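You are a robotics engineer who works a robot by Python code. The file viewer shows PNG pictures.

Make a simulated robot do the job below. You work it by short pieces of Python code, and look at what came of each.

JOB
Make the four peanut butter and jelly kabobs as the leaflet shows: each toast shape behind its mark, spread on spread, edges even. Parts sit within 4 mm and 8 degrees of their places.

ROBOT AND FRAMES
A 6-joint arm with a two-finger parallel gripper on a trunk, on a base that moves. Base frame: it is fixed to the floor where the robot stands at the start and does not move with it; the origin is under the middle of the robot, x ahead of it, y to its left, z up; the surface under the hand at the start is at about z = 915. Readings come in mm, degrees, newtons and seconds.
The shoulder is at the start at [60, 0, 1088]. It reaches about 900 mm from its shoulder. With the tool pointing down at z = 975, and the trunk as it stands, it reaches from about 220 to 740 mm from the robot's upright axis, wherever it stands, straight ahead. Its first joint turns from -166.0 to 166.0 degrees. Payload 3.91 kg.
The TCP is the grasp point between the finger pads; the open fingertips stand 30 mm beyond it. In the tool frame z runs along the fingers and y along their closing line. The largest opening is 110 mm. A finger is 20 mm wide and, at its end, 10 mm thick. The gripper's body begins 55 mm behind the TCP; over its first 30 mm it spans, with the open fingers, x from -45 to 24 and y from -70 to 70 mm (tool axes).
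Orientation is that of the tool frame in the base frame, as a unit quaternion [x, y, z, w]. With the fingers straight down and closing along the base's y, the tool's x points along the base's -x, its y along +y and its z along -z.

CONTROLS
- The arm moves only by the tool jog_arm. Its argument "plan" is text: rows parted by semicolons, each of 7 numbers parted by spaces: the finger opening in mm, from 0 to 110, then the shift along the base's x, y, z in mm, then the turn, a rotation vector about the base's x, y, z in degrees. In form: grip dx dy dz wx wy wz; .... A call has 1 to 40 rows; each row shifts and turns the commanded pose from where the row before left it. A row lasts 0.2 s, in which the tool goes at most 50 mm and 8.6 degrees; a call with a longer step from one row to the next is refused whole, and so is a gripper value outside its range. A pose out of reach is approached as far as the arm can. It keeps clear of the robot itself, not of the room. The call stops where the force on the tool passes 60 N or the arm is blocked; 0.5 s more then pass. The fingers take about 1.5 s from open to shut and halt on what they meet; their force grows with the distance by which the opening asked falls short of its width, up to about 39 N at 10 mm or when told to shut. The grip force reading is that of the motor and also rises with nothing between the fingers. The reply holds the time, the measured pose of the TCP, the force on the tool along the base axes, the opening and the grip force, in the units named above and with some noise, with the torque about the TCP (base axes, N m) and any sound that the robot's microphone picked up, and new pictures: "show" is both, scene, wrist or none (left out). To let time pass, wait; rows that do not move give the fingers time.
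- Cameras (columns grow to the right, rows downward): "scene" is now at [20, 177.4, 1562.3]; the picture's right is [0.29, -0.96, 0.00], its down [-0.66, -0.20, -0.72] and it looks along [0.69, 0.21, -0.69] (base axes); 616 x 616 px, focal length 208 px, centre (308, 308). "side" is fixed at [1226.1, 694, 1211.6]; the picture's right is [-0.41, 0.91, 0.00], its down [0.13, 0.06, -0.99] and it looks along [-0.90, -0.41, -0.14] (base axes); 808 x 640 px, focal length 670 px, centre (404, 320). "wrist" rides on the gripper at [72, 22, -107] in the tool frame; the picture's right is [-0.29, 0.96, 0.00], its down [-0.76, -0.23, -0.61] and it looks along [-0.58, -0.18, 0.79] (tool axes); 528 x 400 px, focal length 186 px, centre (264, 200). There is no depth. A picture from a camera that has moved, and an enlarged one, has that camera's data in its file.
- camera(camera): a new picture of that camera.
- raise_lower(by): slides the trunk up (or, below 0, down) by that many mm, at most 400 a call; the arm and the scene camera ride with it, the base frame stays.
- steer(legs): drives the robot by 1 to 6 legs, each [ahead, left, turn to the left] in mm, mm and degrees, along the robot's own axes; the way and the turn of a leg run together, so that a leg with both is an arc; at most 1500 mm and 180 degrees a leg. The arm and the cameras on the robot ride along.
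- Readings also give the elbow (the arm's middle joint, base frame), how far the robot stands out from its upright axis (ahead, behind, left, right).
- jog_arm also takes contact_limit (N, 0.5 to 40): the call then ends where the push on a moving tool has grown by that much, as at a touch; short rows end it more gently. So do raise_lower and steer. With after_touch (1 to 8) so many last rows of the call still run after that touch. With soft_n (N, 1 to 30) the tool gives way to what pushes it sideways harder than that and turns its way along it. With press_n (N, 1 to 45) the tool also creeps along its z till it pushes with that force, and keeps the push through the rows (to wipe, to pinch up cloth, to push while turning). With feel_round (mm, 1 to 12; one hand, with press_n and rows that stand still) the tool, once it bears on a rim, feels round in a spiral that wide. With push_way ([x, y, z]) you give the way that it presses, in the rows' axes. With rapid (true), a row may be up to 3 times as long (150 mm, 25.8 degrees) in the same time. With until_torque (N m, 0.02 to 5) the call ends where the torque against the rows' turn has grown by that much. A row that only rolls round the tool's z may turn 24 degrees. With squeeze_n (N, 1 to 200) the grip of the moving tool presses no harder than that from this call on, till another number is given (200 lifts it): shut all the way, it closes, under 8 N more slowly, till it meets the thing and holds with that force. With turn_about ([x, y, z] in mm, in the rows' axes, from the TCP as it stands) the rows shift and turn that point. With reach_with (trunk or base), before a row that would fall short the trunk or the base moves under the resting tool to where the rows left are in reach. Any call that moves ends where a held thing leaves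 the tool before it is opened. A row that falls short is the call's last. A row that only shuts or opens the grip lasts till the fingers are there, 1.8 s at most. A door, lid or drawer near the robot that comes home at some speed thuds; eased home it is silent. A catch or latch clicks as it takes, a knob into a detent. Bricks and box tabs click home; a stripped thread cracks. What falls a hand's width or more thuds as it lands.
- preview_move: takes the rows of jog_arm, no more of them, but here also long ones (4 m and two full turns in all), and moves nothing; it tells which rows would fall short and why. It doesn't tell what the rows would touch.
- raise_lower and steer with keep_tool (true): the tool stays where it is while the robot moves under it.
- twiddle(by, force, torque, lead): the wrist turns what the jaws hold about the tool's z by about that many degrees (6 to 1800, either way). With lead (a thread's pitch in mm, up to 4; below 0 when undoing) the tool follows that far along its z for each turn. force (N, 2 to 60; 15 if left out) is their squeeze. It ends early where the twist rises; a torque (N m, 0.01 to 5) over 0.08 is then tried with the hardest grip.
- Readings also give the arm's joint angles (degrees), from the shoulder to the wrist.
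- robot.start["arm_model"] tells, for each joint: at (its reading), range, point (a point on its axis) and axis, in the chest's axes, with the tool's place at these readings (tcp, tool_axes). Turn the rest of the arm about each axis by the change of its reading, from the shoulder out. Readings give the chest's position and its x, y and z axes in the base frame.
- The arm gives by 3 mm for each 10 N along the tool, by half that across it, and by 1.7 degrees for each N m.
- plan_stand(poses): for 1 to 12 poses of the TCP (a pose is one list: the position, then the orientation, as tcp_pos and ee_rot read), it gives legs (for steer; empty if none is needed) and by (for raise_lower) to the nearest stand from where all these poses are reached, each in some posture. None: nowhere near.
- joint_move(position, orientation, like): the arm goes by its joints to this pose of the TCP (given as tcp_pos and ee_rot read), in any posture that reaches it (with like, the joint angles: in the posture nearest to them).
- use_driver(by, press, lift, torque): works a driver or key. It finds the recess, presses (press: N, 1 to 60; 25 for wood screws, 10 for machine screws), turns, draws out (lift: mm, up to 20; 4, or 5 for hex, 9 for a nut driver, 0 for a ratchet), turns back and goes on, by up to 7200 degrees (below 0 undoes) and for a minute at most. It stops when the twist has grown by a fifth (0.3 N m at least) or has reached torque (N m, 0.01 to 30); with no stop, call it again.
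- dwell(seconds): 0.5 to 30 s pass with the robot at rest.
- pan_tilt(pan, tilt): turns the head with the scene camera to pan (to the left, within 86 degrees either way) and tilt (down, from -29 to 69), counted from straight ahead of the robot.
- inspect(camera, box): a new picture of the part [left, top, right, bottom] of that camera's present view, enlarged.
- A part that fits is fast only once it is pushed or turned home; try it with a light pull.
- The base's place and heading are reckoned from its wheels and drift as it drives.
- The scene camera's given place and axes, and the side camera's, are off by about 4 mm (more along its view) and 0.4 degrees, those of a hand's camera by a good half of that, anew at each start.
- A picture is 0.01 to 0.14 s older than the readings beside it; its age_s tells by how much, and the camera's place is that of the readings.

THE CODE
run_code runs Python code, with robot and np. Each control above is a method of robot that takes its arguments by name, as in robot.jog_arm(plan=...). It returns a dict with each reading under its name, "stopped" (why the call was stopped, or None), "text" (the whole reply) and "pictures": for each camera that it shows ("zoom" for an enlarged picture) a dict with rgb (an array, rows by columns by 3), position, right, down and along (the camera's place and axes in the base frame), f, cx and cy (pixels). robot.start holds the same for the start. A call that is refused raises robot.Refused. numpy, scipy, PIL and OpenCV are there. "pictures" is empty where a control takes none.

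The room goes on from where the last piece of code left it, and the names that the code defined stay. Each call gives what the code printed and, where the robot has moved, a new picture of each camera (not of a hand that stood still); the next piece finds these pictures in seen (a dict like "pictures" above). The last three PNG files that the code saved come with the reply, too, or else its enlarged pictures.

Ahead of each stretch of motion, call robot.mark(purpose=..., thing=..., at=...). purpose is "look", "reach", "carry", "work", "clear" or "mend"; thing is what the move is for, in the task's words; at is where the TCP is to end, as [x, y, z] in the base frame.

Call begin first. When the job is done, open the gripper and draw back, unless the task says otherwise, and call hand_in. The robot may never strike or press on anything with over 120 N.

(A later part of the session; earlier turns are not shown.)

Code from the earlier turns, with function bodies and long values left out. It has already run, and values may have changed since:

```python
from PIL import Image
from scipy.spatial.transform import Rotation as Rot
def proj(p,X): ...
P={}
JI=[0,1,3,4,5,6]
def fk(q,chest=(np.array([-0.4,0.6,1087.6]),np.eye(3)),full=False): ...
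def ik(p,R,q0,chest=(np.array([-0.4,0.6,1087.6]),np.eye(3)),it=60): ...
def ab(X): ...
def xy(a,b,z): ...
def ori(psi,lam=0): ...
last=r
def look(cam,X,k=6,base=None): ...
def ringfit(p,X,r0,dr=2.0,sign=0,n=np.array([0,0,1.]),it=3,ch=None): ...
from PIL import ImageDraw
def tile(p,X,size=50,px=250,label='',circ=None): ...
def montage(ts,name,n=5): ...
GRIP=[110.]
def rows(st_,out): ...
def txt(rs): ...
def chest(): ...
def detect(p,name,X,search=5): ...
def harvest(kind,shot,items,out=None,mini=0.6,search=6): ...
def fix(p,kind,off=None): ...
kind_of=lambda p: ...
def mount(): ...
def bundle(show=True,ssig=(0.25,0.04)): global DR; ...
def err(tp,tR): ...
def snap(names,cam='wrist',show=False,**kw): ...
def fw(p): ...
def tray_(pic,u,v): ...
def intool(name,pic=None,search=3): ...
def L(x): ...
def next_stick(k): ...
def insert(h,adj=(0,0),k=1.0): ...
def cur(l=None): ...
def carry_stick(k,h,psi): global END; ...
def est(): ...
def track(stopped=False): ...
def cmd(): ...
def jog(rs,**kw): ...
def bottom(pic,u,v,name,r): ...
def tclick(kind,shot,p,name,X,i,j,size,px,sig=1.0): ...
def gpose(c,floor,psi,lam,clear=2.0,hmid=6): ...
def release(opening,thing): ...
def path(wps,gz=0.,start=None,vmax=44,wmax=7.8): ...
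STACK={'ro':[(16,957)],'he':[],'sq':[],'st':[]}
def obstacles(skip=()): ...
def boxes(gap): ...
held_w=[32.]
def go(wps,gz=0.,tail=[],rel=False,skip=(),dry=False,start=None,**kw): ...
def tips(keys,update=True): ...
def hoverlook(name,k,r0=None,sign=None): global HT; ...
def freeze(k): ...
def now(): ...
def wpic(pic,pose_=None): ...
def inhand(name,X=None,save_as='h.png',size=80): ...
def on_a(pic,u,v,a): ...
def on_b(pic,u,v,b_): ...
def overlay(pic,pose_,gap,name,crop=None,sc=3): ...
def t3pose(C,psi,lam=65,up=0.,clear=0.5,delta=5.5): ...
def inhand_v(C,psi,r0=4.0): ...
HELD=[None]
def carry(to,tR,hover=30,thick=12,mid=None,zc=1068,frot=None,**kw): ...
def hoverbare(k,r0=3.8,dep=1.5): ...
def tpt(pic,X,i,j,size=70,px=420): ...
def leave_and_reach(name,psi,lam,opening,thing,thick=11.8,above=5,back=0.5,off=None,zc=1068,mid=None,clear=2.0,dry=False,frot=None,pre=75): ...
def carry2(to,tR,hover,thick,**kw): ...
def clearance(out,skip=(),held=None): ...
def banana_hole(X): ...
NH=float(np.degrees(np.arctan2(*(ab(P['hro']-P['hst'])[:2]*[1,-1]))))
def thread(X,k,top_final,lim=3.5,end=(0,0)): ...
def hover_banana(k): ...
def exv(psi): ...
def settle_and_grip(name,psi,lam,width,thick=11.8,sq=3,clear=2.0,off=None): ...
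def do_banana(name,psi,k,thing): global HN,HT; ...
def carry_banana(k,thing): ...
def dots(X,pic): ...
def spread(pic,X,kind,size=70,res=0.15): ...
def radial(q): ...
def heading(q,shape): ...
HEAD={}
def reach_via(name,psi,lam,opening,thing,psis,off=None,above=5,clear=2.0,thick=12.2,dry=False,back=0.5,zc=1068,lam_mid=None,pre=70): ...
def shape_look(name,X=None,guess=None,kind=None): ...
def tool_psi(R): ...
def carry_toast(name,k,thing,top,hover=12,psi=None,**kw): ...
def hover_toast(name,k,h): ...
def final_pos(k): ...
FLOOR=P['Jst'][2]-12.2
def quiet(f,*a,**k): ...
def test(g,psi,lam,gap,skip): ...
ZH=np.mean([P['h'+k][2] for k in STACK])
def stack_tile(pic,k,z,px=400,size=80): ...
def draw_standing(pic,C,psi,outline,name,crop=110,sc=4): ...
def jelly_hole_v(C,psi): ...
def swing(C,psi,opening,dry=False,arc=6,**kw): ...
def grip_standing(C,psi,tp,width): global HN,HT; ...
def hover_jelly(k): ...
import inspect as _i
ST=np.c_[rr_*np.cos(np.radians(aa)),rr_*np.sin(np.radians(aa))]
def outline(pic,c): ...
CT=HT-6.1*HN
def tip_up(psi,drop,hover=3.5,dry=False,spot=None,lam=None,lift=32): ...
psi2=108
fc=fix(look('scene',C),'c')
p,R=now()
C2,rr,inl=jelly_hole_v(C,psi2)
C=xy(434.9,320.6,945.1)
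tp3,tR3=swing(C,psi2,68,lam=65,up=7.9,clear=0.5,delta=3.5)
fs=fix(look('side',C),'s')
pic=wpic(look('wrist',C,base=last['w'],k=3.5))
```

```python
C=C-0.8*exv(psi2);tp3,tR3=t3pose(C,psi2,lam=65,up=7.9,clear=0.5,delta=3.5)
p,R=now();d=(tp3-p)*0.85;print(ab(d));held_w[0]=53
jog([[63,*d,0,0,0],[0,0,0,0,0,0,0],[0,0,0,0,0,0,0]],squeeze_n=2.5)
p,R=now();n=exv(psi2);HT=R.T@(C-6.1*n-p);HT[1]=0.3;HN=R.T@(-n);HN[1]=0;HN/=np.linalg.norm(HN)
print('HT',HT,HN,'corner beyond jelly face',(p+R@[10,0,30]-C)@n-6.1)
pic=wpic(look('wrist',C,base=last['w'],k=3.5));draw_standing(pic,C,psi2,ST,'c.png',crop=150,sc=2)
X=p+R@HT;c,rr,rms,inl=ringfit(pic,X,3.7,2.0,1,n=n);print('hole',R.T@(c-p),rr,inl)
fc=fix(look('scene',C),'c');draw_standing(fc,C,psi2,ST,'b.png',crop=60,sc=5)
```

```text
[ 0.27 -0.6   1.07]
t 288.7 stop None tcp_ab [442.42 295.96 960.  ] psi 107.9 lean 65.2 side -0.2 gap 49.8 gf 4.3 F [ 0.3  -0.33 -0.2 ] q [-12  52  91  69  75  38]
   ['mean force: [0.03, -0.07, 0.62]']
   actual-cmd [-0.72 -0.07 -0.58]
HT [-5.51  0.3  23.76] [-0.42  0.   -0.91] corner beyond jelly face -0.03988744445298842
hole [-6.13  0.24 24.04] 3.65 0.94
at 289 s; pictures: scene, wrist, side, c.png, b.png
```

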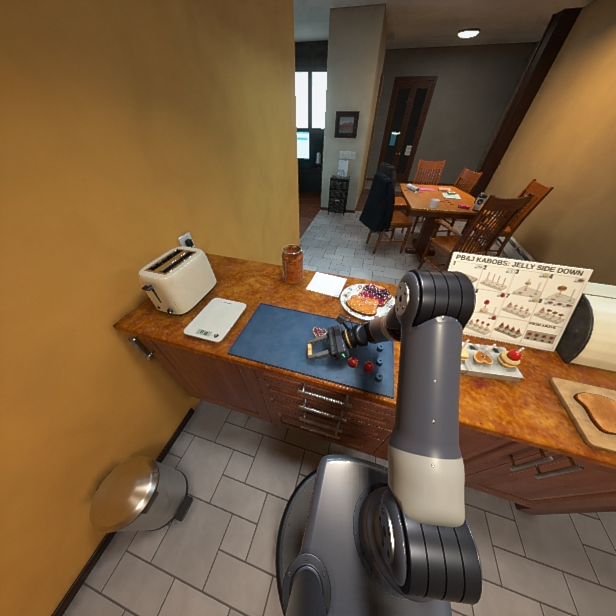

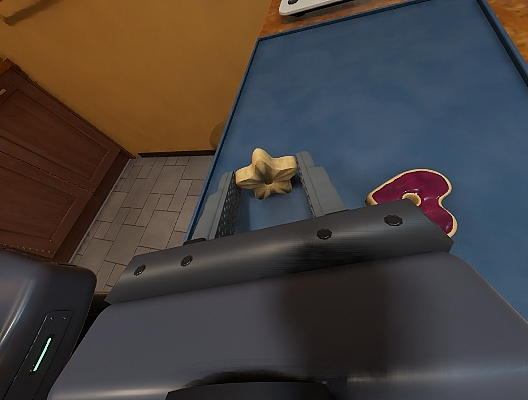

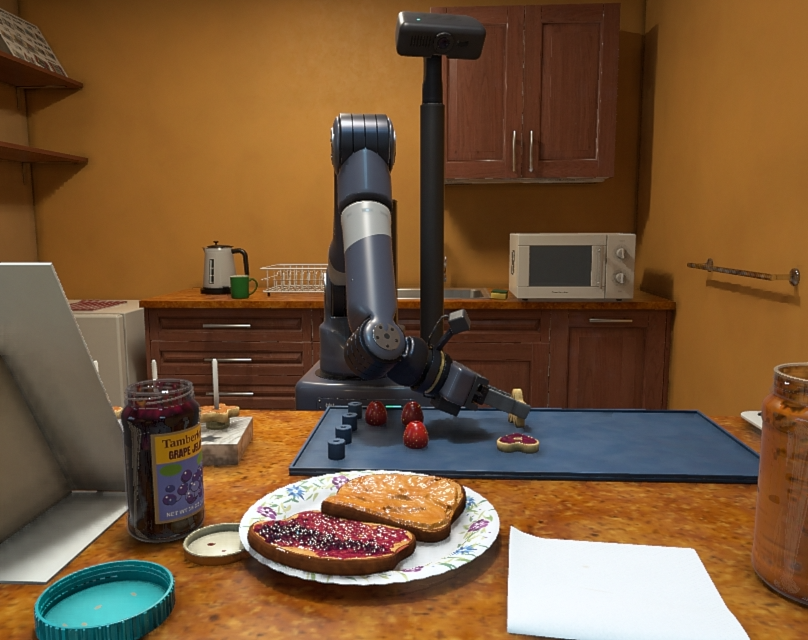

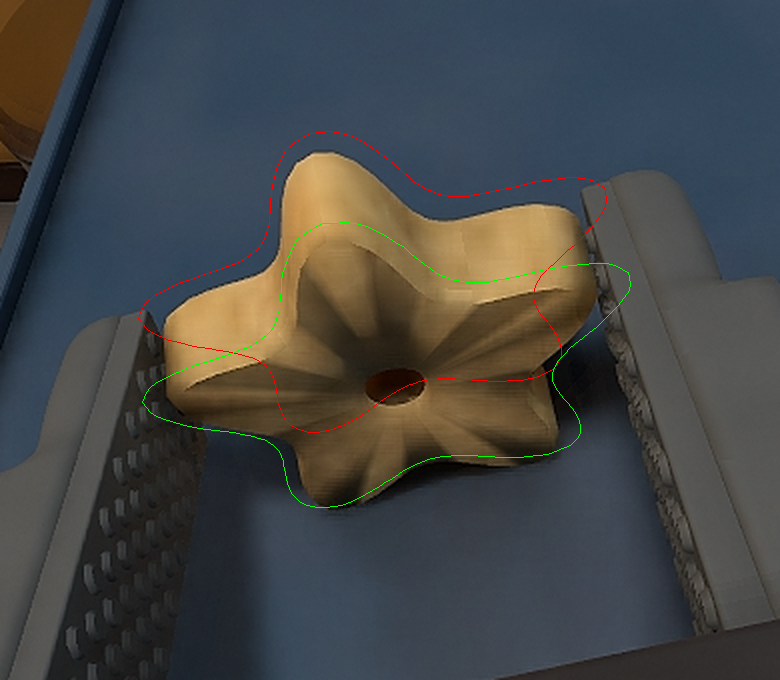

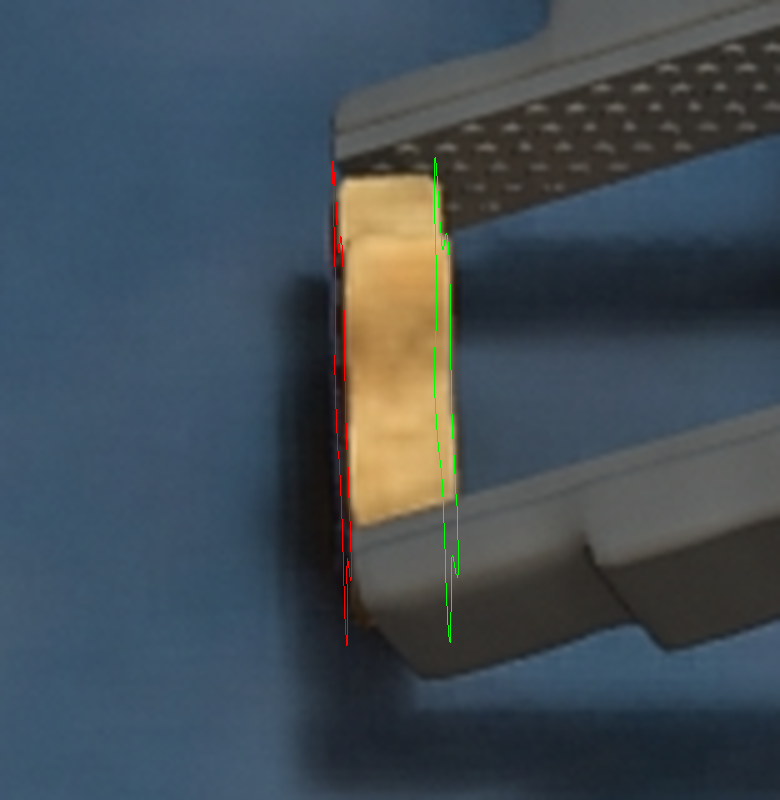

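```python
HT=np.array([-5.9,0.3,23.7])
r=carry_toast('Jst','st','jelly star',37.4,hover=13,frot=0.85)
p,R=now();X=p+R@HT
pic=wpic(look('wrist',X-[0,0,6],base=last['w'],k=3.5));c,rr,rms,inl=ringfit(pic,X,3.7,2.5,1);print('hole',R.T@(c-p),HT,rr,inl,'tip-hole',ab(P['tst']-c))
fc=fix(look('scene',X-[0,0,10]),'c');fs=fix(look('side',X-[0,0,10]),'s')
im=Image.fromarray(tile(pic,c,70,480,'hole',3.7));d=ImageDraw.Draw(im)
for i in range(5):
    a_=np.radians(180+NH+72*i);d.line([(240,240),(240-230*np.sin(a_),240-230*np.cos(a_))],fill=(0,255,0))
montage([np.array(im),tile(fc,c,70,480,'scene hole',3.7),tile(fc,P['tst'],70,480,'scene tip',1.75)],'m.png',3)
im=Image.fromarray(fs['rgb'].astype(np.uint8));d=ImageDraw.Draw(im)
for Y,col in((c,(255,0,0)),(c-[0,0,12],(255,0,0)),(P['tst'],(0,255,0))):
    u,v=proj(fs,Y);d.line([(u-8,v),(u+8,v)],fill=col);d.line([(u,v-8),(u,v+8)],fill=col)
im.save('a.png')
```

```text
clear: floor 30.8 [('held/stick st', 13.0), ('stick st', 26.4), ('sB', 28.0), ('stick sq', 36.3), ('sC', 37.4)]
t 293.5 stop None tcp_ab [ 523.42  -93.65 1079.6 ] psi -173.3 lean -24.8 side -0.1 gap 49.1 gf 2.9 F [0.07 0.19 0.5 ] q [ 19  22  93  16  43 -36]
   actual-cmd [ 0.23 -0.93 -1.31]
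  err ab [ 0.91 -0.93 -1.61] rot [ 0.08 -0.07  0.  ] tcp est [ 524.72  -93.31 1079.8 ]
hole [-6.14  0.31 23.81] [-5.9  0.3 23.7] 3.65 0.99 tip-hole [ -0.55   1.06 -23.31]
at 294 s; pictures: scene, wrist, side, m.png, a.png
```

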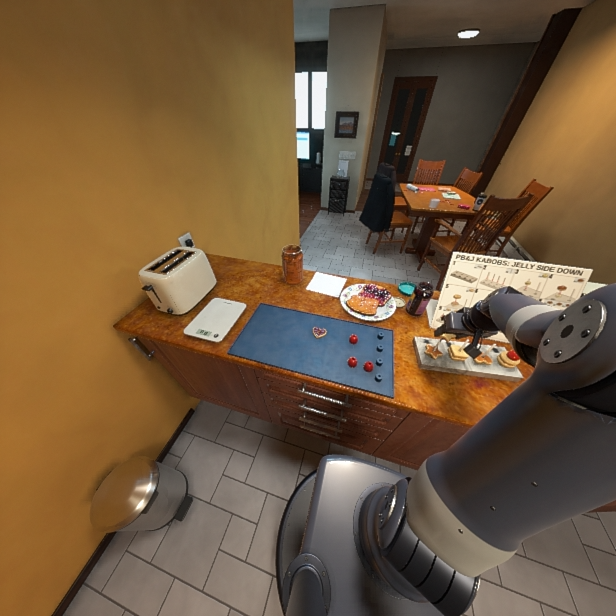

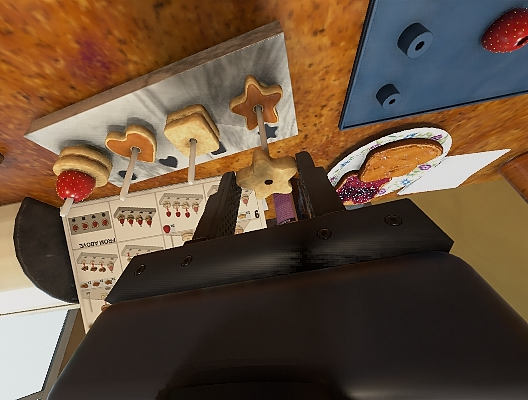

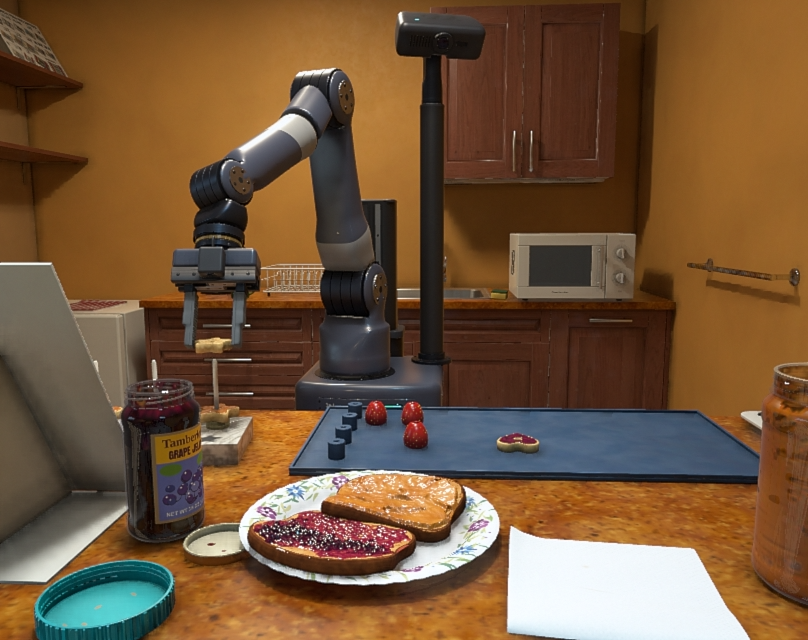

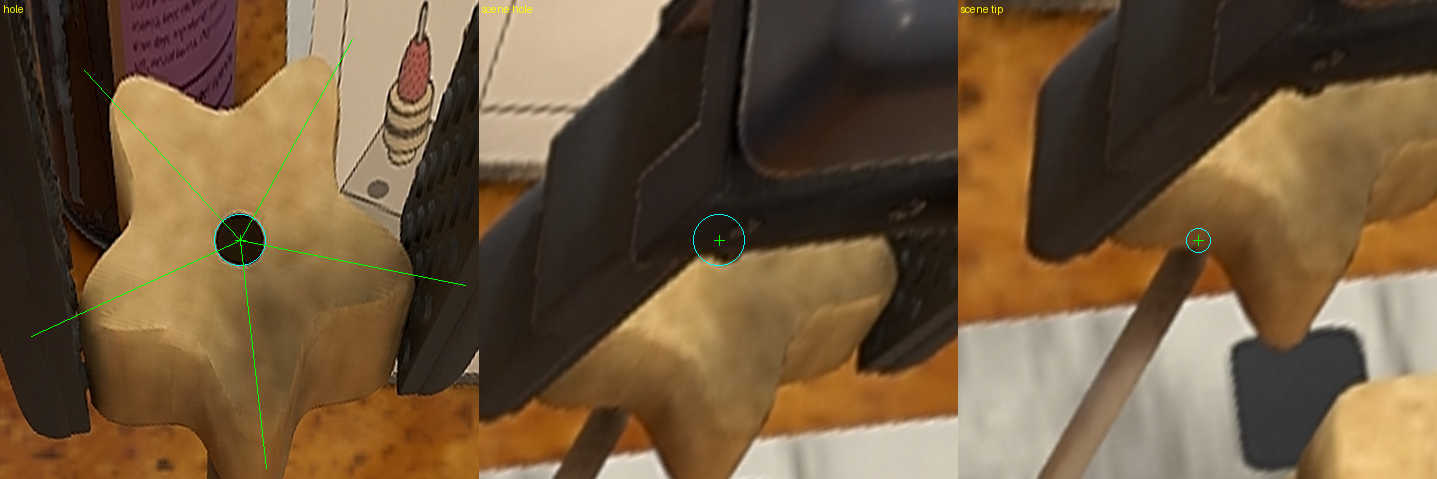

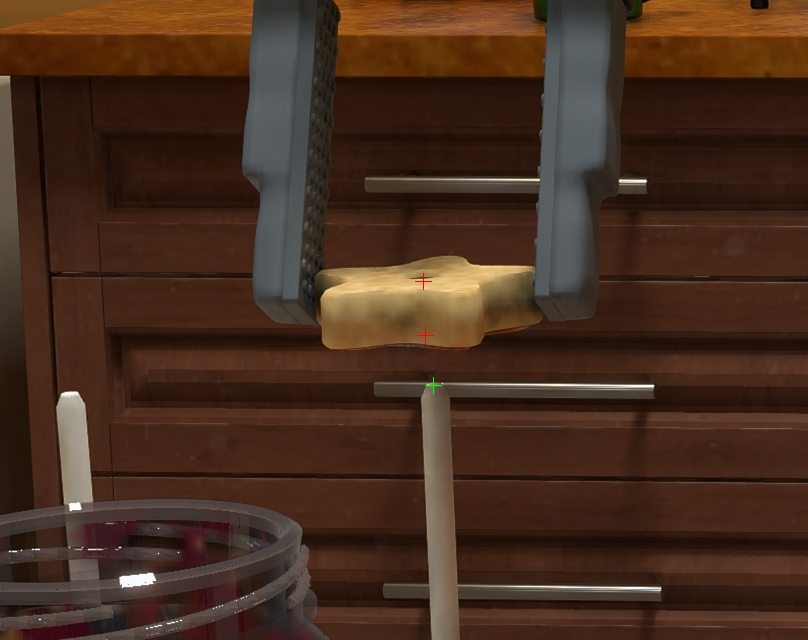

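```python
HT=R.T@(c-p)
left=thread(c,'st',ZH+38.6)
final_pos('st')
p=robot.inspect(camera='wrist',box=[210,110,330,230])
```

```text
t 297.3 stop None tcp_ab [ 523.28  -89.75 1004.1 ] psi -173.2 lean -24.8 side 0.0 gap 49.1 gf 2.3 F [ 0.52  0.23 -0.2 ] q [ 19  29  98  21  32 -42]
   actual-cmd [ 0.82  0.81 -0.52]
left to go 0.5295739110000568
hole rel. to axis [ 0.57  1.97 39.26]
at 297 s; pictures: scene, wrist, side, 733_zoom.png
```

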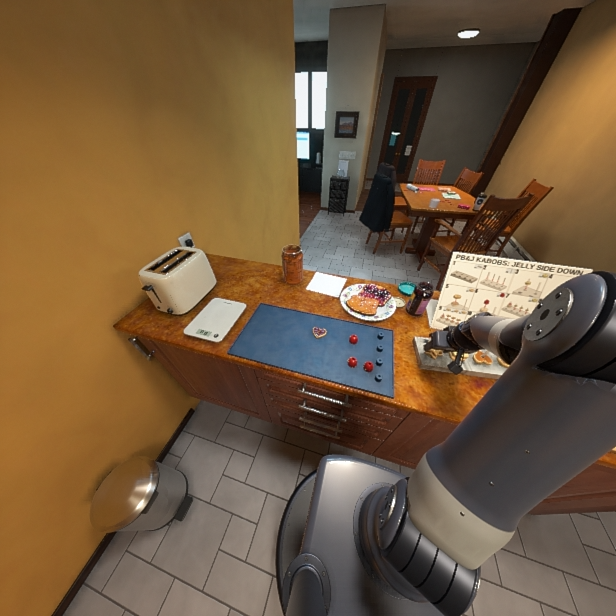

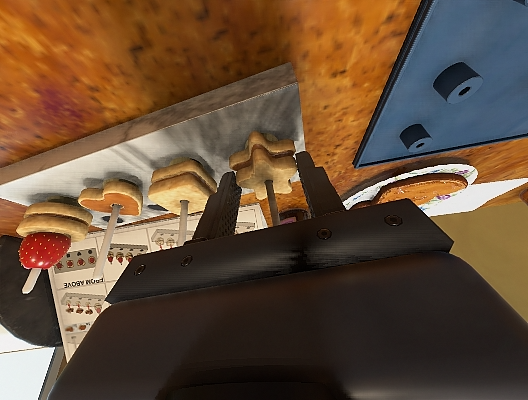

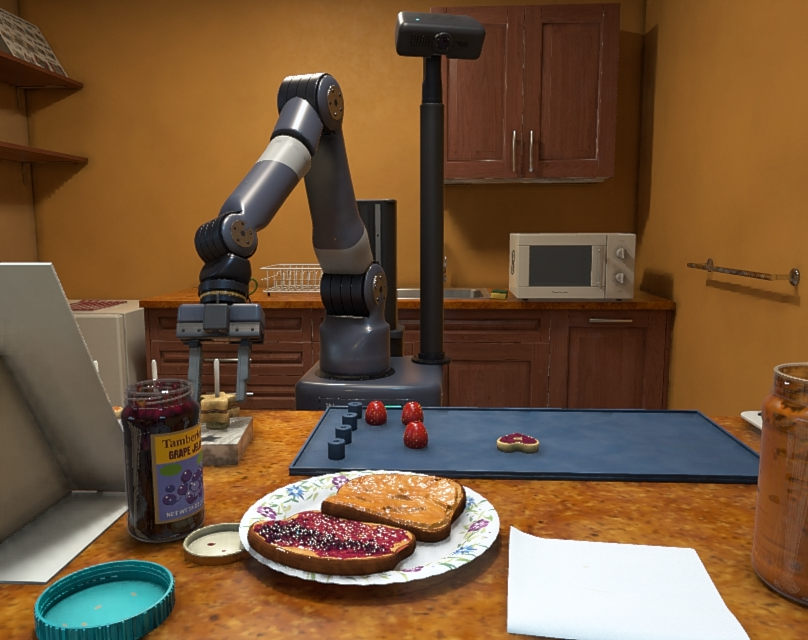

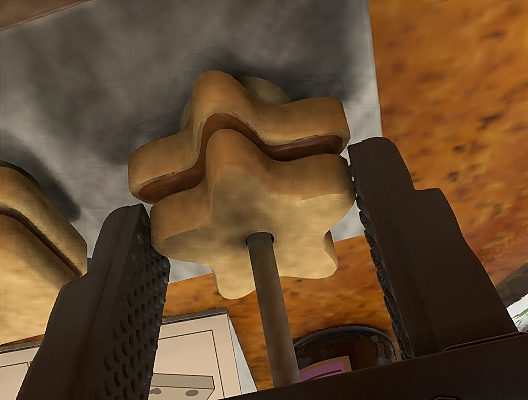

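```python
X=P['hst']+[0,0,30]
fs=fix(look('side',X),'s');im=Image.fromarray(fs['rgb'].astype(np.uint8));u,v=proj(fs,X)
box=(int(u)-170,int(v)-190,int(u)+170,int(v)+150);im=im.crop(box).resize((1020,1020),Image.LANCZOS);d=ImageDraw.Draw(im)
e1=exv(180+NH);e2=exv(270+NH)
for z,col in((24.0,(255,0,0)),(37.4,(0,255,0))):
    Y=P['hst']+[0,0,z]+ST[:,:1]*e1+ST[:,1:]*e2;d.line([tuple(x) for x in (proj(fs,Y)-box[:2])*3],fill=col)
d.line([tuple((proj(fs,P['hst']+[0,0,z])-box[:2])*3) for z in(0,91)],fill=(0,0,255))
im.save('a.png')
pic=wpic(look('wrist',X,base=last['w'],k=4));im=Image.fromarray(pic['rgb'].astype(np.uint8)).resize((1056,800),Image.LANCZOS);d=ImageDraw.Draw(im)
for z,col in((12.3,(255,255,0)),(23.5,(255,0,0)),(39,(0,255,0))):
    Y=P['hst']+[0,0,z]+ST[:,:1]*e1+ST[:,1:]*e2;d.line([tuple(x) for x in proj(pic,Y)*2],fill=col)
im.save('c.png')
```

```text
at 297 s; pictures: a.png, c.png
```

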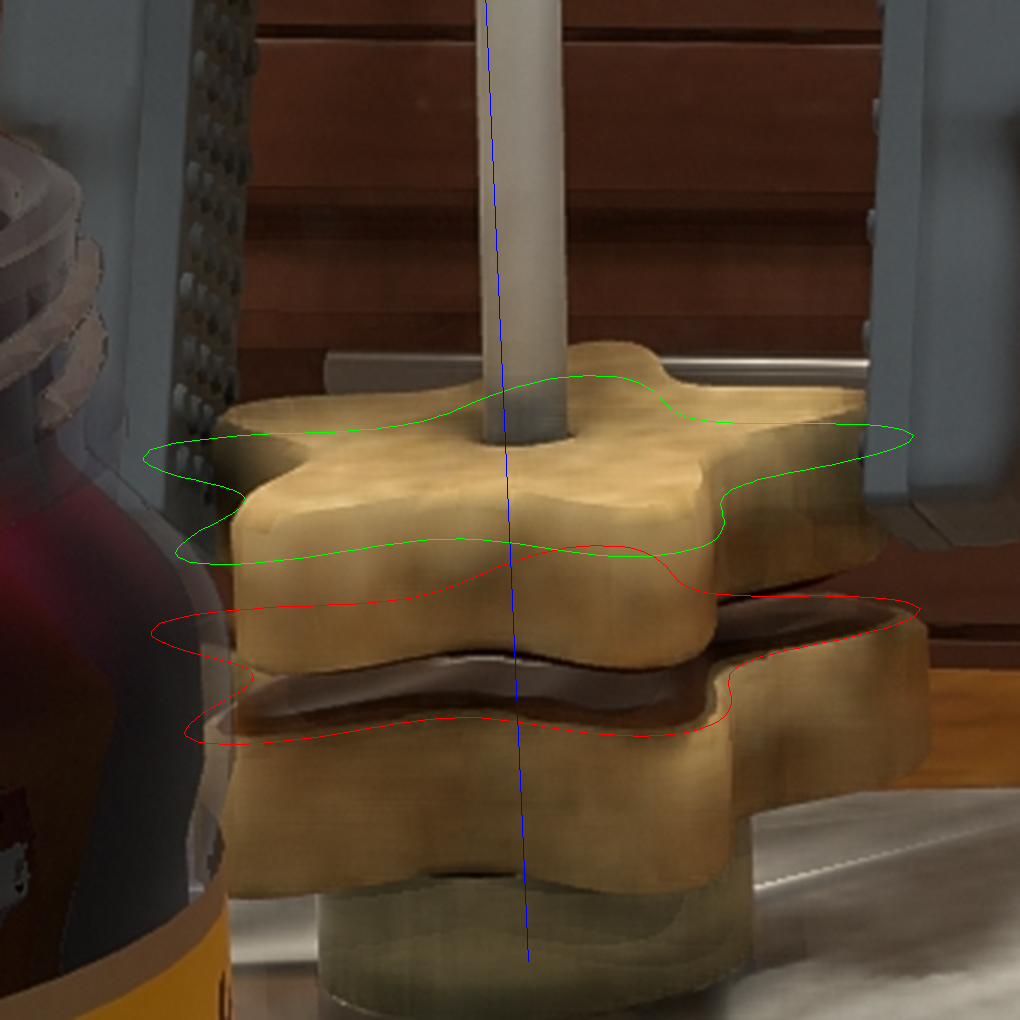

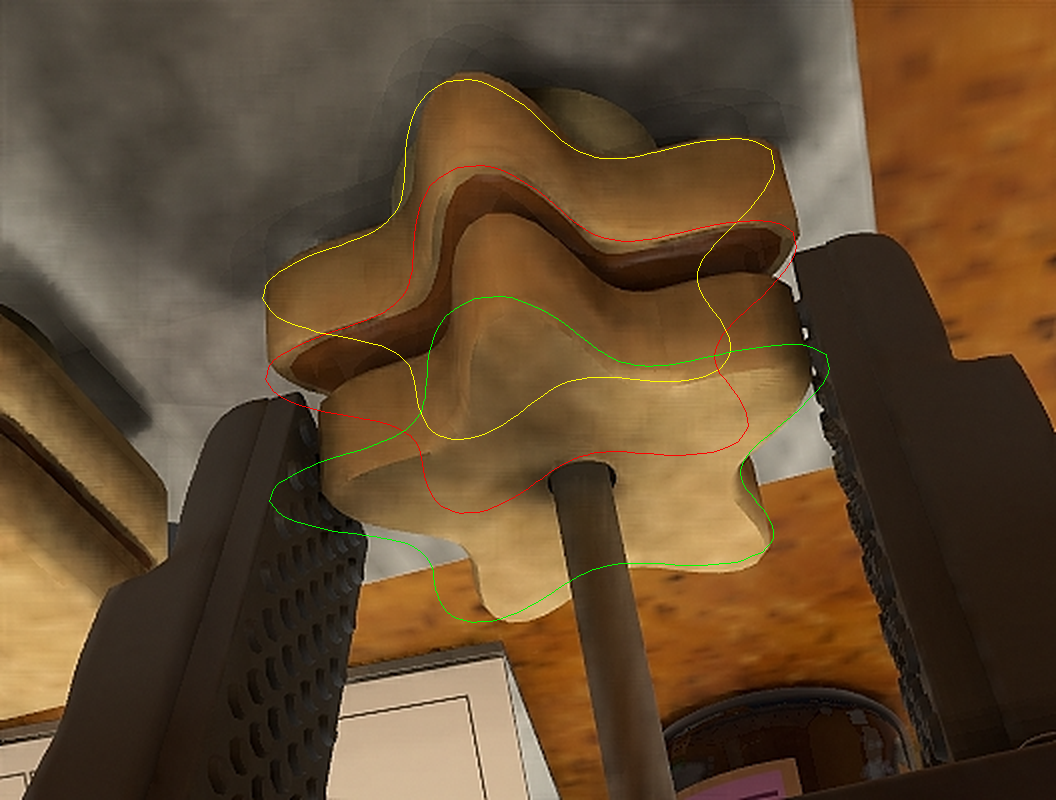

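```python
d=xy(-0.3,-1.3,-1.7)
robot.mark(purpose='carry',thing='jelly star',at=L(now()[0]+d))
jog([[0,*(d*0.6),0,0,0],[0,*(d*0.4),0,0,0]],contact_limit=3.5)
final_pos('st')
STACK['st'].append((28,ZH+37.4)); HELD[0]=None
release(68,'jelly star')
X=P['hst']+[0,0,30]
fs=fix(look('side',X),'s');im=Image.fromarray(fs['rgb'].astype(np.uint8));u,v=proj(fs,X)
box=(int(u)-170,int(v)-190,int(u)+170,int(v)+150);im=im.crop(box).resize((1020,1020),Image.LANCZOS);d=ImageDraw.Draw(im)
for z,col in((24.0,(255,0,0)),(37.4,(0,255,0))):
    Y=P['hst']+[0,0,z]+ST[:,:1]*e1+ST[:,1:]*e2;d.line([tuple(x) for x in (proj(fs,Y)-box[:2])*3],fill=col)
d.line([tuple((proj(fs,P['hst']+[0,0,z])-box[:2])*3) for z in(0,91)],fill=(0,0,255))
im.save('a.png')
fc=fix(look('scene',P['Jhe']),'c');montage([tile(fc,P['Jhe'],70,560,'scene',5.3)],'m.png',1)
```

```text
t 298.0 stop None tcp_ab [ 522.81  -92.14 1002.9 ] psi -173.3 lean -24.8 side -0.1 gap 49.1 gf 2.8 F [-0.14 -0.37  0.6 ] q [ 19  30  98  21  31 -43]
   actual-cmd [-0.55 -0.08  0.23]
hole rel. to axis [-1.29 -0.35 38.1 ]
t 298.6 stop None tcp_ab [ 522.52  -92.35 1002.4 ] psi -173.3 lean -24.8 side -0.1 gap 68.5 gf 0.1 F [-1.02  0.7   0.3 ] q [ 19  30  99  21  31 -43]
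   ['mean force: [-0.07, 0.12, -0.45]']
   actual-cmd [-0.85 -0.13 -0.13]
at 299 s; pictures: scene, wrist, side, a.png, m.png
```

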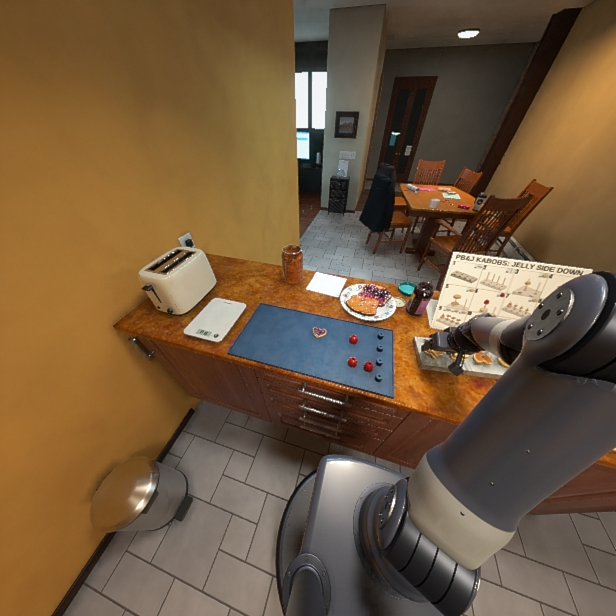

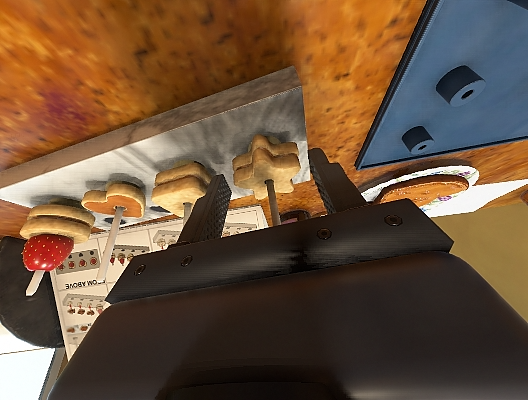

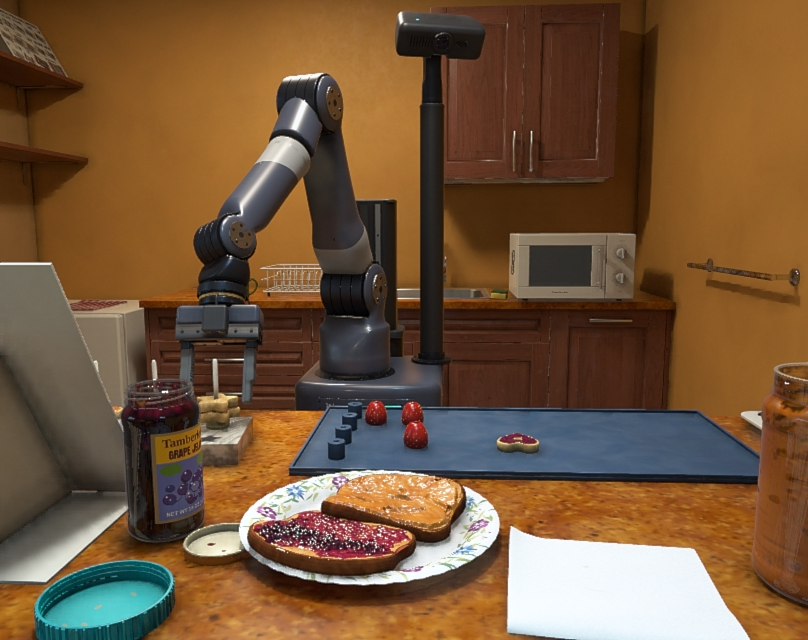

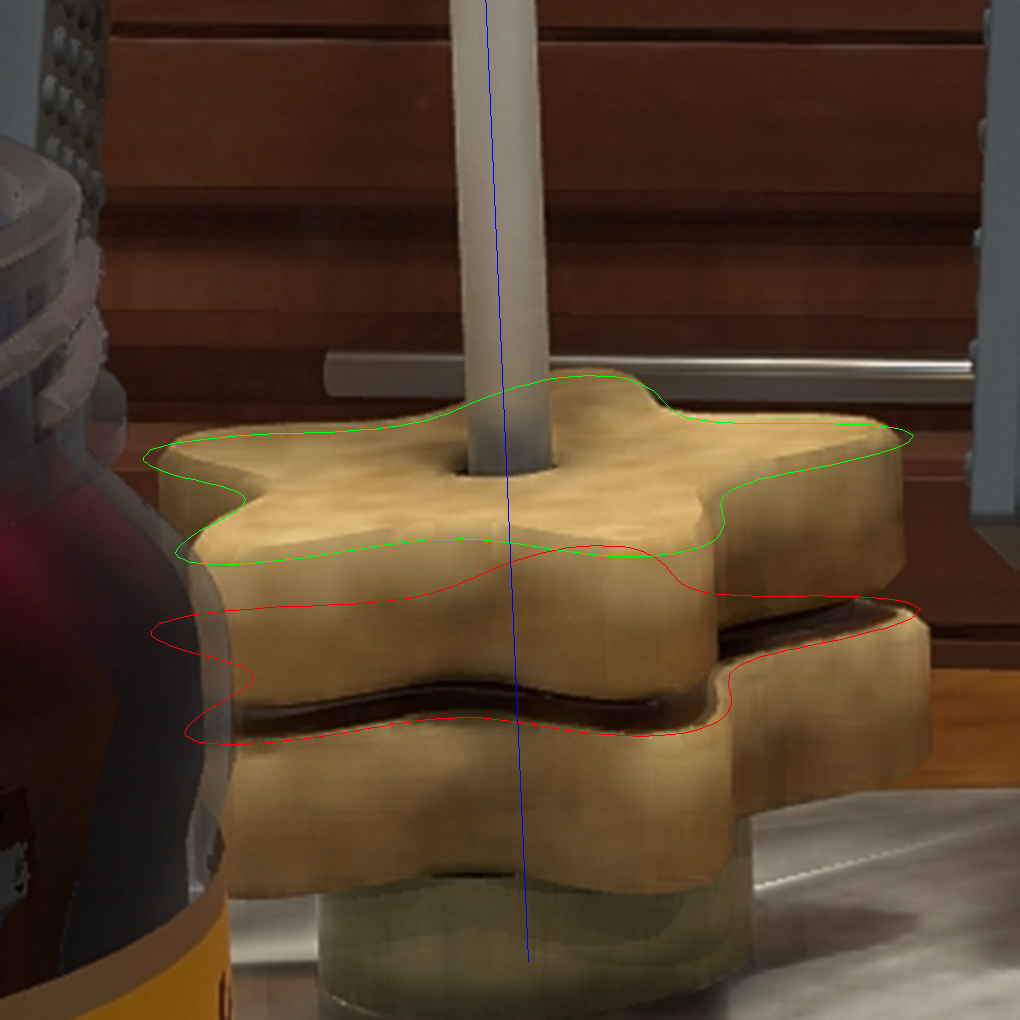

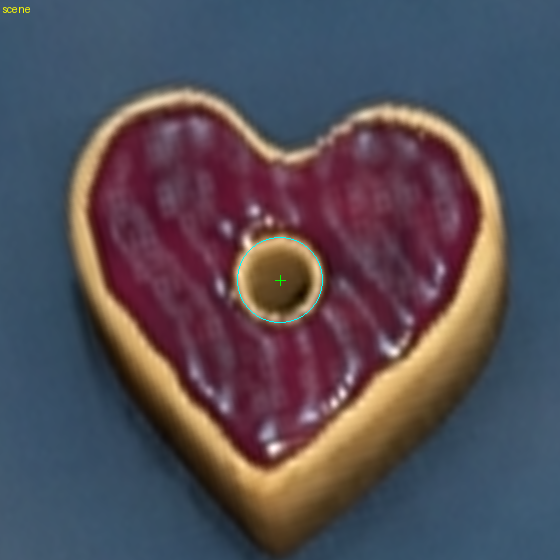

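```python
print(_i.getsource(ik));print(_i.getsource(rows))
fcj=fix(look('scene',P['Jhe']),'c');q=outline(fcj,P['Jhe']);
def sim(wps,gz,start,q0,g0,skip=(),held=None):
    G0=GRIP[0];H0=HELD[0];GRIP[0]=g0;HELD[0]=held
    s,out=path(wps,gz,start=start);q=q0.copy();ch=chest();Q=[]
    for pk,Rk,_ in out:
        q,ok=ik(pk,Rk,q,ch);Q.append(q[JI].copy())
        if not ok: print('ik fail',ab(pk))
    Q=np.array(Q);print('rows',len(out),'qmin',Q.min(0).round(),'qmax',Q.max(0).round(),'step',np.abs(np.diff(Q,axis=0)).max(0).round(),'end',Q[-1].round())
    clearance(out,skip);GRIP[0]=G0;HELD[0]=H0
    return (out[-1][0],out[-1][1]),q,out
psi1=180+HEAD['Jhe'];off=-4.5*exv(psi1)
tp1,tR1=gpose(P['Jhe']+off,FLOOR,psi1,-37,0.6);print(ab(tp1),(tp1+tR1@[10,0,30]-P['Jhe'])@exv(psi1))
leave_and_reach('Jhe',psi1,-37,67,'jelly heart',thick=12.2,above=6,clear=0.6,off=off,dry=True)
```

```text
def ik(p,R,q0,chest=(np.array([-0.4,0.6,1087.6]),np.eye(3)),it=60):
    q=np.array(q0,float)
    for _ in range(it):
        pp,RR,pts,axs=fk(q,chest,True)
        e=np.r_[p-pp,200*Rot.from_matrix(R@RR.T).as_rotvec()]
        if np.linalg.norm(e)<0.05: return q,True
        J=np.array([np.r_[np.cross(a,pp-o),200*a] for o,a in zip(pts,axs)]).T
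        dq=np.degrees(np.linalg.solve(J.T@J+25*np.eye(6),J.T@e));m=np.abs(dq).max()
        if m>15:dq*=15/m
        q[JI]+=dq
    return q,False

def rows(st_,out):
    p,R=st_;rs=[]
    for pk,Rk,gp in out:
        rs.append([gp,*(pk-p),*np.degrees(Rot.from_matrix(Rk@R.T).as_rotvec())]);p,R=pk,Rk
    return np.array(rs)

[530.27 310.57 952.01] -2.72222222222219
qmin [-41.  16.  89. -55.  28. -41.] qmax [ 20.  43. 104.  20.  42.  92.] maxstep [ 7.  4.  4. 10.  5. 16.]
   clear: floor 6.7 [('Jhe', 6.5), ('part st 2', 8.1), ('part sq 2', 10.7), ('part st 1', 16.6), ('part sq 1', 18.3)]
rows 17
at 299 s; pictures: 748_zoom.png
```

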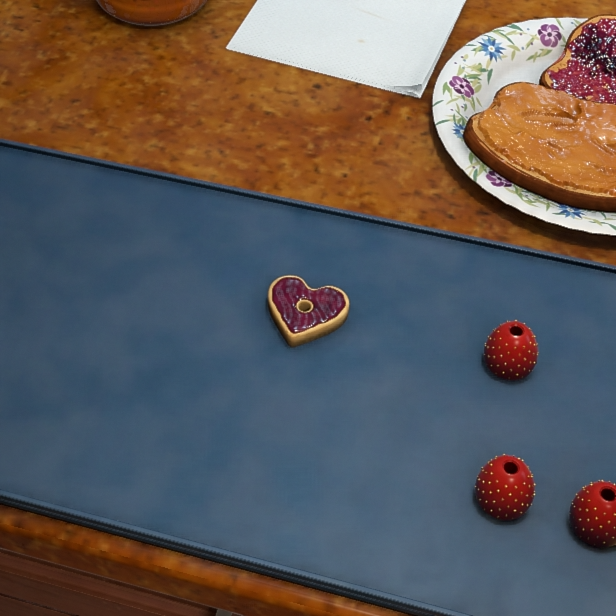

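```python
q0=np.array(last['joint angles'],float);ch=chest()
q1=q0.copy()
for f in np.linspace(0,1,12):
    p0,R0=cmd();q1,ok=ik(p0+(tp1-p0)*f+[0,0,100*np.sin(np.pi*f)],Rot.from_rotvec(f*Rot.from_matrix(tR1@R0.T).as_rotvec()).as_matrix()@R0,q1,ch)
print(q1[JI].round(),ok)
HTs=tR1.T@(P['Jhe']-tp1);HNs=tR1.T@[0,0,1.];CTs=HTs-6.1*HNs
def tip_wps(start,CT,psi,lam,spot,drop,hover,lift=28):
    tR=ori(psi,lam);tp=spot+[0,0,drop+hover]-tR@CT;gz=CT[2];G=tp+gz*tR[:,2]
    p,R=start;g0=p+gz*R[:,2];sl=lambda f:Rot.from_rotvec(f*Rot.from_matrix(tR@R.T).as_rotvec()).as_matrix()@R
    return [dict(g=g0+[0,0,lift],R=sl(0.05),v=16,b=12),dict(g=np.r_[((g0+G)/2)[:2],972],R=sl(0.5),b=30,w=8.2),dict(g=G+[0,0,20],R=tR,b=10,w=8.2,**{'in':1}),dict(g=G,v=14)],gz,tp,tR
def orbit_wps(start,C,x,opening,l0,lmid=22,lift=14,**kw):
    tp,tR=t3pose(C,x,**kw);p,R=start;g0=p+24*R[:,2];G=tp+24*tR[:,2];l1=kw.get('lam',65);w=[]
    for f in (0.25,0.5,0.75):
        s=np.sin(np.pi*f);g=np.r_[(C+((g0-C)*(1-f)+(G-C)*f)*(1-s))[:2],g0[2]*(1-f)+G[2]*f+lift*s]
        w.append(dict(g=g,R=ori(x+180-180*f,(l0+(l1-l0)*f)*(1-s**2)+lmid*s**2),grip=opening+8*s,w=8.4,b=30))
    w.append(dict(g=G,R=tR,grip=opening,w=8.4));return w,tp,tR
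for x,spot in ((100,xy(450,330,FLOOR)),(90,xy(460,340,FLOOR)),(80,xy(470,370,FLOOR))):
    print('--- x',x)
    w,gz,tp2,tR2=tip_wps((tp1,tR1),CTs,x+180,53,spot,23,0);held_w[0]=53
    s2,q2,_=sim(w,gz,(tp1,tR1),q1,0,skip=('Jhe',),held=(CTs,HNs,28,6))
    Cs=spot+[0,0,23]
    w,tp3,tR3=orbit_wps(s2,Cs,x,66,53,lam=65,up=-6,clear=0.5,delta=5)
    s3,q3,out=sim(w,24,s2,q2,64,skip=('Jhe',))
    print('max lateral',max(abs((Cs-p_)@R_[:,1]) for p_,R_,_ in out))
    n=exv(x);HT3=tR3.T@(Cs-6.1*n-tp3);HN3=tR3.T@(-n)
    for lam4,hov in ((-25,12),):
        tR=ori(NH,lam4);tp=P['the']+[0,0,hov+12]-tR@HT3;G=tp+24*tR[:,2];g0=tp3+24*tR3[:,2];up=g0+[0,0,70];zc=1068
        Rm=Rot.from_rotvec(0.6*Rot.from_matrix(tR@tR3.T).as_rotvec()).as_matrix()@tR3;f=(-20-ab(up)[1])/(ab(G)[1]-ab(up)[1])
        w=[dict(g=up,v=34,b=25),dict(g=np.r_[(up+(G-up)*f)[:2],zc],R=Rm,b=40),dict(g=np.r_[G[:2],max(zc,G[2]+6)],R=tR,b=7,**{'in':1}),dict(g=G,v=16)]
        s4,q4,_=sim(w,24,s3,q3,0,skip=('Jhe',),held=(HT3-6*HN3,HN3,29,6))
        tpf=P['hhe']+[0,0,38.5]-tR@HT3
        sim([dict(g=tpf,grip=0)],0,s4,q4,0,skip=('Jhe',))
```

```text
[-35.  47.  76. -11.  48.  75.] True
--- x 100
rows 20 qmin [-57.  46.  37. -52.  51. -17.] qmax [-35.  78.  75. -10. 121.  73.] step [2. 3. 4. 4. 8. 6.] end [-57.  78.  42. -52. 120. -16.]
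   clear: floor 4.3 [('sC', 83.0), ('sB', 86.5), ('held/sC', 90.5), ('held/sB', 125.8), ('sA', 133.8)]
rows 25 qmin [-56.  65.  18. -50.  90. -16.] qmax [-10.  84.  89.  89. 139.  68.] step [2. 3. 5. 8. 5. 9.] end [-10.  66.  89.  89.  90.  52.]
   clear: floor 3.9 [('sB', 7.0), ('sC', 18.7), ('sA', 30.4), ('sockets', 55.9), ('part st 2', 136.0)]
max lateral 1.2154793998785776
rows 21 qmin [-10.  29.  52.  -0.  72.  53.] qmax [ 28.  64. 101.  89.  90. 172.] step [5. 5. 7. 6. 3. 8.] end [ 28.  46.  52.  -0.  82. 172.]
   clear: floor 16.8 [('held/stick he', 12.0), ('stick st', 14.5), ('stick sq', 16.8), ('held/stick st', 18.4), ('held/stick sq', 18.6)]
rows 4 qmin [ 28.  46.  54.  -0.  72. 172.] qmax [ 28.  50.  58.  -0.  80. 172.] step [0. 1. 2. 0. 4. 0.] end [ 28.  50.  58.  -0.  72. 172.]
   clear: floor 26.9 [('part he 1', 1.4), ('part he 0', 16.7), ('part ro 2', 17.0), ('part ro 1', 17.1), ('part sq 2', 18.0)]
--- x 90
rows 19 qmin [-54.  46.  23. -51.  51. -21.] qmax [-35.  86.  75. -10. 132.  73.] step [2. 3. 5. 5. 9. 7.] end [-54.  86.  24. -51. 131. -21.]
   clear: floor 4.3 [('sC', 83.0), ('sB', 86.5), ('held/sC', 90.6), ('held/sB', 128.2), ('sA', 133.8)]
ik fail [468.44 356.03 961.94]
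ik fail [469.71 353.58 964.06]
rows 25 qmin [ -53.   87. -115.  -49.   82.  -20.] qmax [-11. 163.  22.  88. 163. 159.] step [ 2.  5. 10. 17.  8. 19.] end [ -12.  163. -115.   82.   82.  159.]
   clear: floor 3.9 [('sB', 13.1), ('sC', 29.7), ('sA', 35.6), ('sockets', 60.7), ('part st 2', 141.5)]
max lateral 1.2154793998786764
rows 20 qmin [ -12.  104. -125.   -0.   82.  161.] qmax [ 28. 162. -71.  82. 152. 217.] step [ 5.  5.  7. 15.  6. 10.] end [ 28. 105. -72.  -0. 147. 171.]
   clear: floor 17.1 [('held/stick he', 12.0), ('held/stick st', 15.2), ('stick st', 18.8), ('held/stick sq', 19.0), ('stick sq', 20.6)]
rows 4 qmin [ 28. 107. -78.  -0. 143. 171.] qmax [ 28. 115. -73.  -0. 146. 171.] step [0. 4. 2. 0. 1. 0.] end [ 28. 115. -78.  -0. 143. 171.]
   clear: floor 26.9 [('part he 1', 1.4), ('part he 0', 16.7), ('part ro 2', 17.0), ('part ro 1', 17.1), ('part sq 2', 18.0)]
--- x 80
ik fail [489.34 375.27 982.61]
ik fail [484.82 381.29 979.02]
ik fail [480.09 387.19 974.39]
ik fail [475.2  392.92 966.74]
ik fail [474.23 394.   956.62]
ik fail [474.23 394.   951.78]
rows 18 qmin [-52.  46.  -6. -56.  51. -31.] qmax [-34. 100.  75.  -9. 149.  73.] step [ 2.  7. 12.  8. 10. 12.] end [-52. 100.  -6. -55. 148. -30.]
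   clear: floor 4.3 [('sC', 83.0), ('sB', 86.6), ('held/sC', 90.8), ('held/sB', 129.8), ('sA', 133.9)]
ik fail [475.06 393.28 952.78]
ik fail [476.55 391.78 954.65]
ik fail [478.34 389.51 957.15]
ik fail [479.89 386.97 959.63]
ik fail [481.1  384.32 961.94]
ik fail [481.92 381.68 964.06]
ik fail [482.36 379.12 965.98]
ik fail [482.4 376.7 967.7]
ik fail [482.08 374.5  969.21]
rows 25 qmin [-51.  61. -10. -50.  78. -25.] qmax [-16. 100.  99. 116. 157.  75.] step [ 2. 12. 23. 12. 15. 13.] end [-17.  63.  99. 116.  82.  43.]
   clear: floor 3.9 [('sB', 26.8), ('sC', 48.4), ('sA', 49.1), ('sockets', 72.1), ('part st 2', 177.5)]
max lateral 1.215479399878609
rows 20 qmin [-17.  25.  52.  -0.  58.  44.] qmax [ 28.  61. 110. 115.  83. 172.] step [ 5.  5.  8. 10.  5. 11.] end [ 28.  46.  52.  -0.  82. 172.]
   clear: floor 17.1 [('held/stick he', 12.0), ('held/stick st', 12.9), ('held/stick sq', 18.3), ('stick st', 18.5), ('stick he', 20.9)]
rows 4 qmin [ 28.  46.  54.  -0.  72. 172.] qmax [ 28.  50.  58.  -0.  80. 172.] step [0. 1. 2. 0. 4. 0.] end [ 28.  50.  58.  -0.  72. 172.]
   clear: floor 26.9 [('part he 1', 1.4), ('part he 0', 16.7), ('part ro 2', 17.0), ('part ro 1', 17.1), ('part sq 2', 18.0)]
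at 299 s; pictures: none, as the robot has not moved
```

```python
print(robot.start['arm_model'].keys() if hasattr(robot.start['arm_model'],'keys') else type(robot.start['arm_model']))
print(robot.start['joint angles'])
import dis
used=set()
for k,v in list(globals().items()):
    if callable(v) and hasattr(v,'__code__') and v.__globals__ is globals():
        st=[v.__code__]
        while st:
            co=st.pop()
            for ins in dis.get_instructions(co):
                if ins.opname=='LOAD_GLOBAL' and ins.argval in globals() and not callable(globals()[ins.argval]): used.add((ins.argval))
            st+=[c_ for c_ in co.co_consts if hasattr(c_,'co_code')]
print(sorted(used))
```

```text
dict_keys(['at', 'range', 'point', 'axis', 'slides', 'tcp', 'tool_axes'])
[4.6, 0.2, 0.0, 99.1, 0.0, 80.7, -4.6]
['AX', 'CN', 'CS', 'CT', 'DR', 'END', 'FING', 'FLOOR', 'GONE', 'GRIP', 'HEAD', 'HELD', 'HIST', 'HN', 'HT', 'Image', 'ImageDraw', 'JI', 'LOG', 'NH', 'OB', 'OFF', 'P', 'PR', 'PT', 'Q0', 'R0', 'RAD', 'RN', 'RNG', 'SH', 'SHOT', 'SPOT', 'STACK', 'SZ', 'TCP0', 'TH', 'ZH', 'contextlib', 'cv2', 'fing', 'held_w', 'io', 'itertools', 'last', 'np', 'robot']
at 299 s; pictures: none, as the robot has not moved
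```

```python
TA=np.array(robot.start['arm_model']['tool_axes'],float);print(TA)
for cand in (TA,TA.T):
    R0=cand;pp,RR=fk(np.array(last['joint angles'],float),chest());print(pp-est()[0],np.degrees(Rot.from_matrix(RR@est()[1].T).as_rotvec()))
U_,_,V_=np.linalg.svd(TA.T);R0=U_@V_
pp,RR=fk(np.array(last['joint angles'],float),chest());print(pp-est()[0],np.degrees(Rot.from_matrix(RR@est()[1].T).as_rotvec()))
```

```text
[[-1. -0. -0.]
 [-0.  1.  0.]
 [ 0.  0. -1.]]
[ 1.33 -1.56 -0.06] [ 0.04  0.05 -0.01]
[ 1.33 -1.56 -0.06] [ 0.05  0.03 -0.01]
[ 1.33 -1.56 -0.06] [ 0.05  0.03 -0.01]
at 299 s; pictures: none, as the robot has not moved
```

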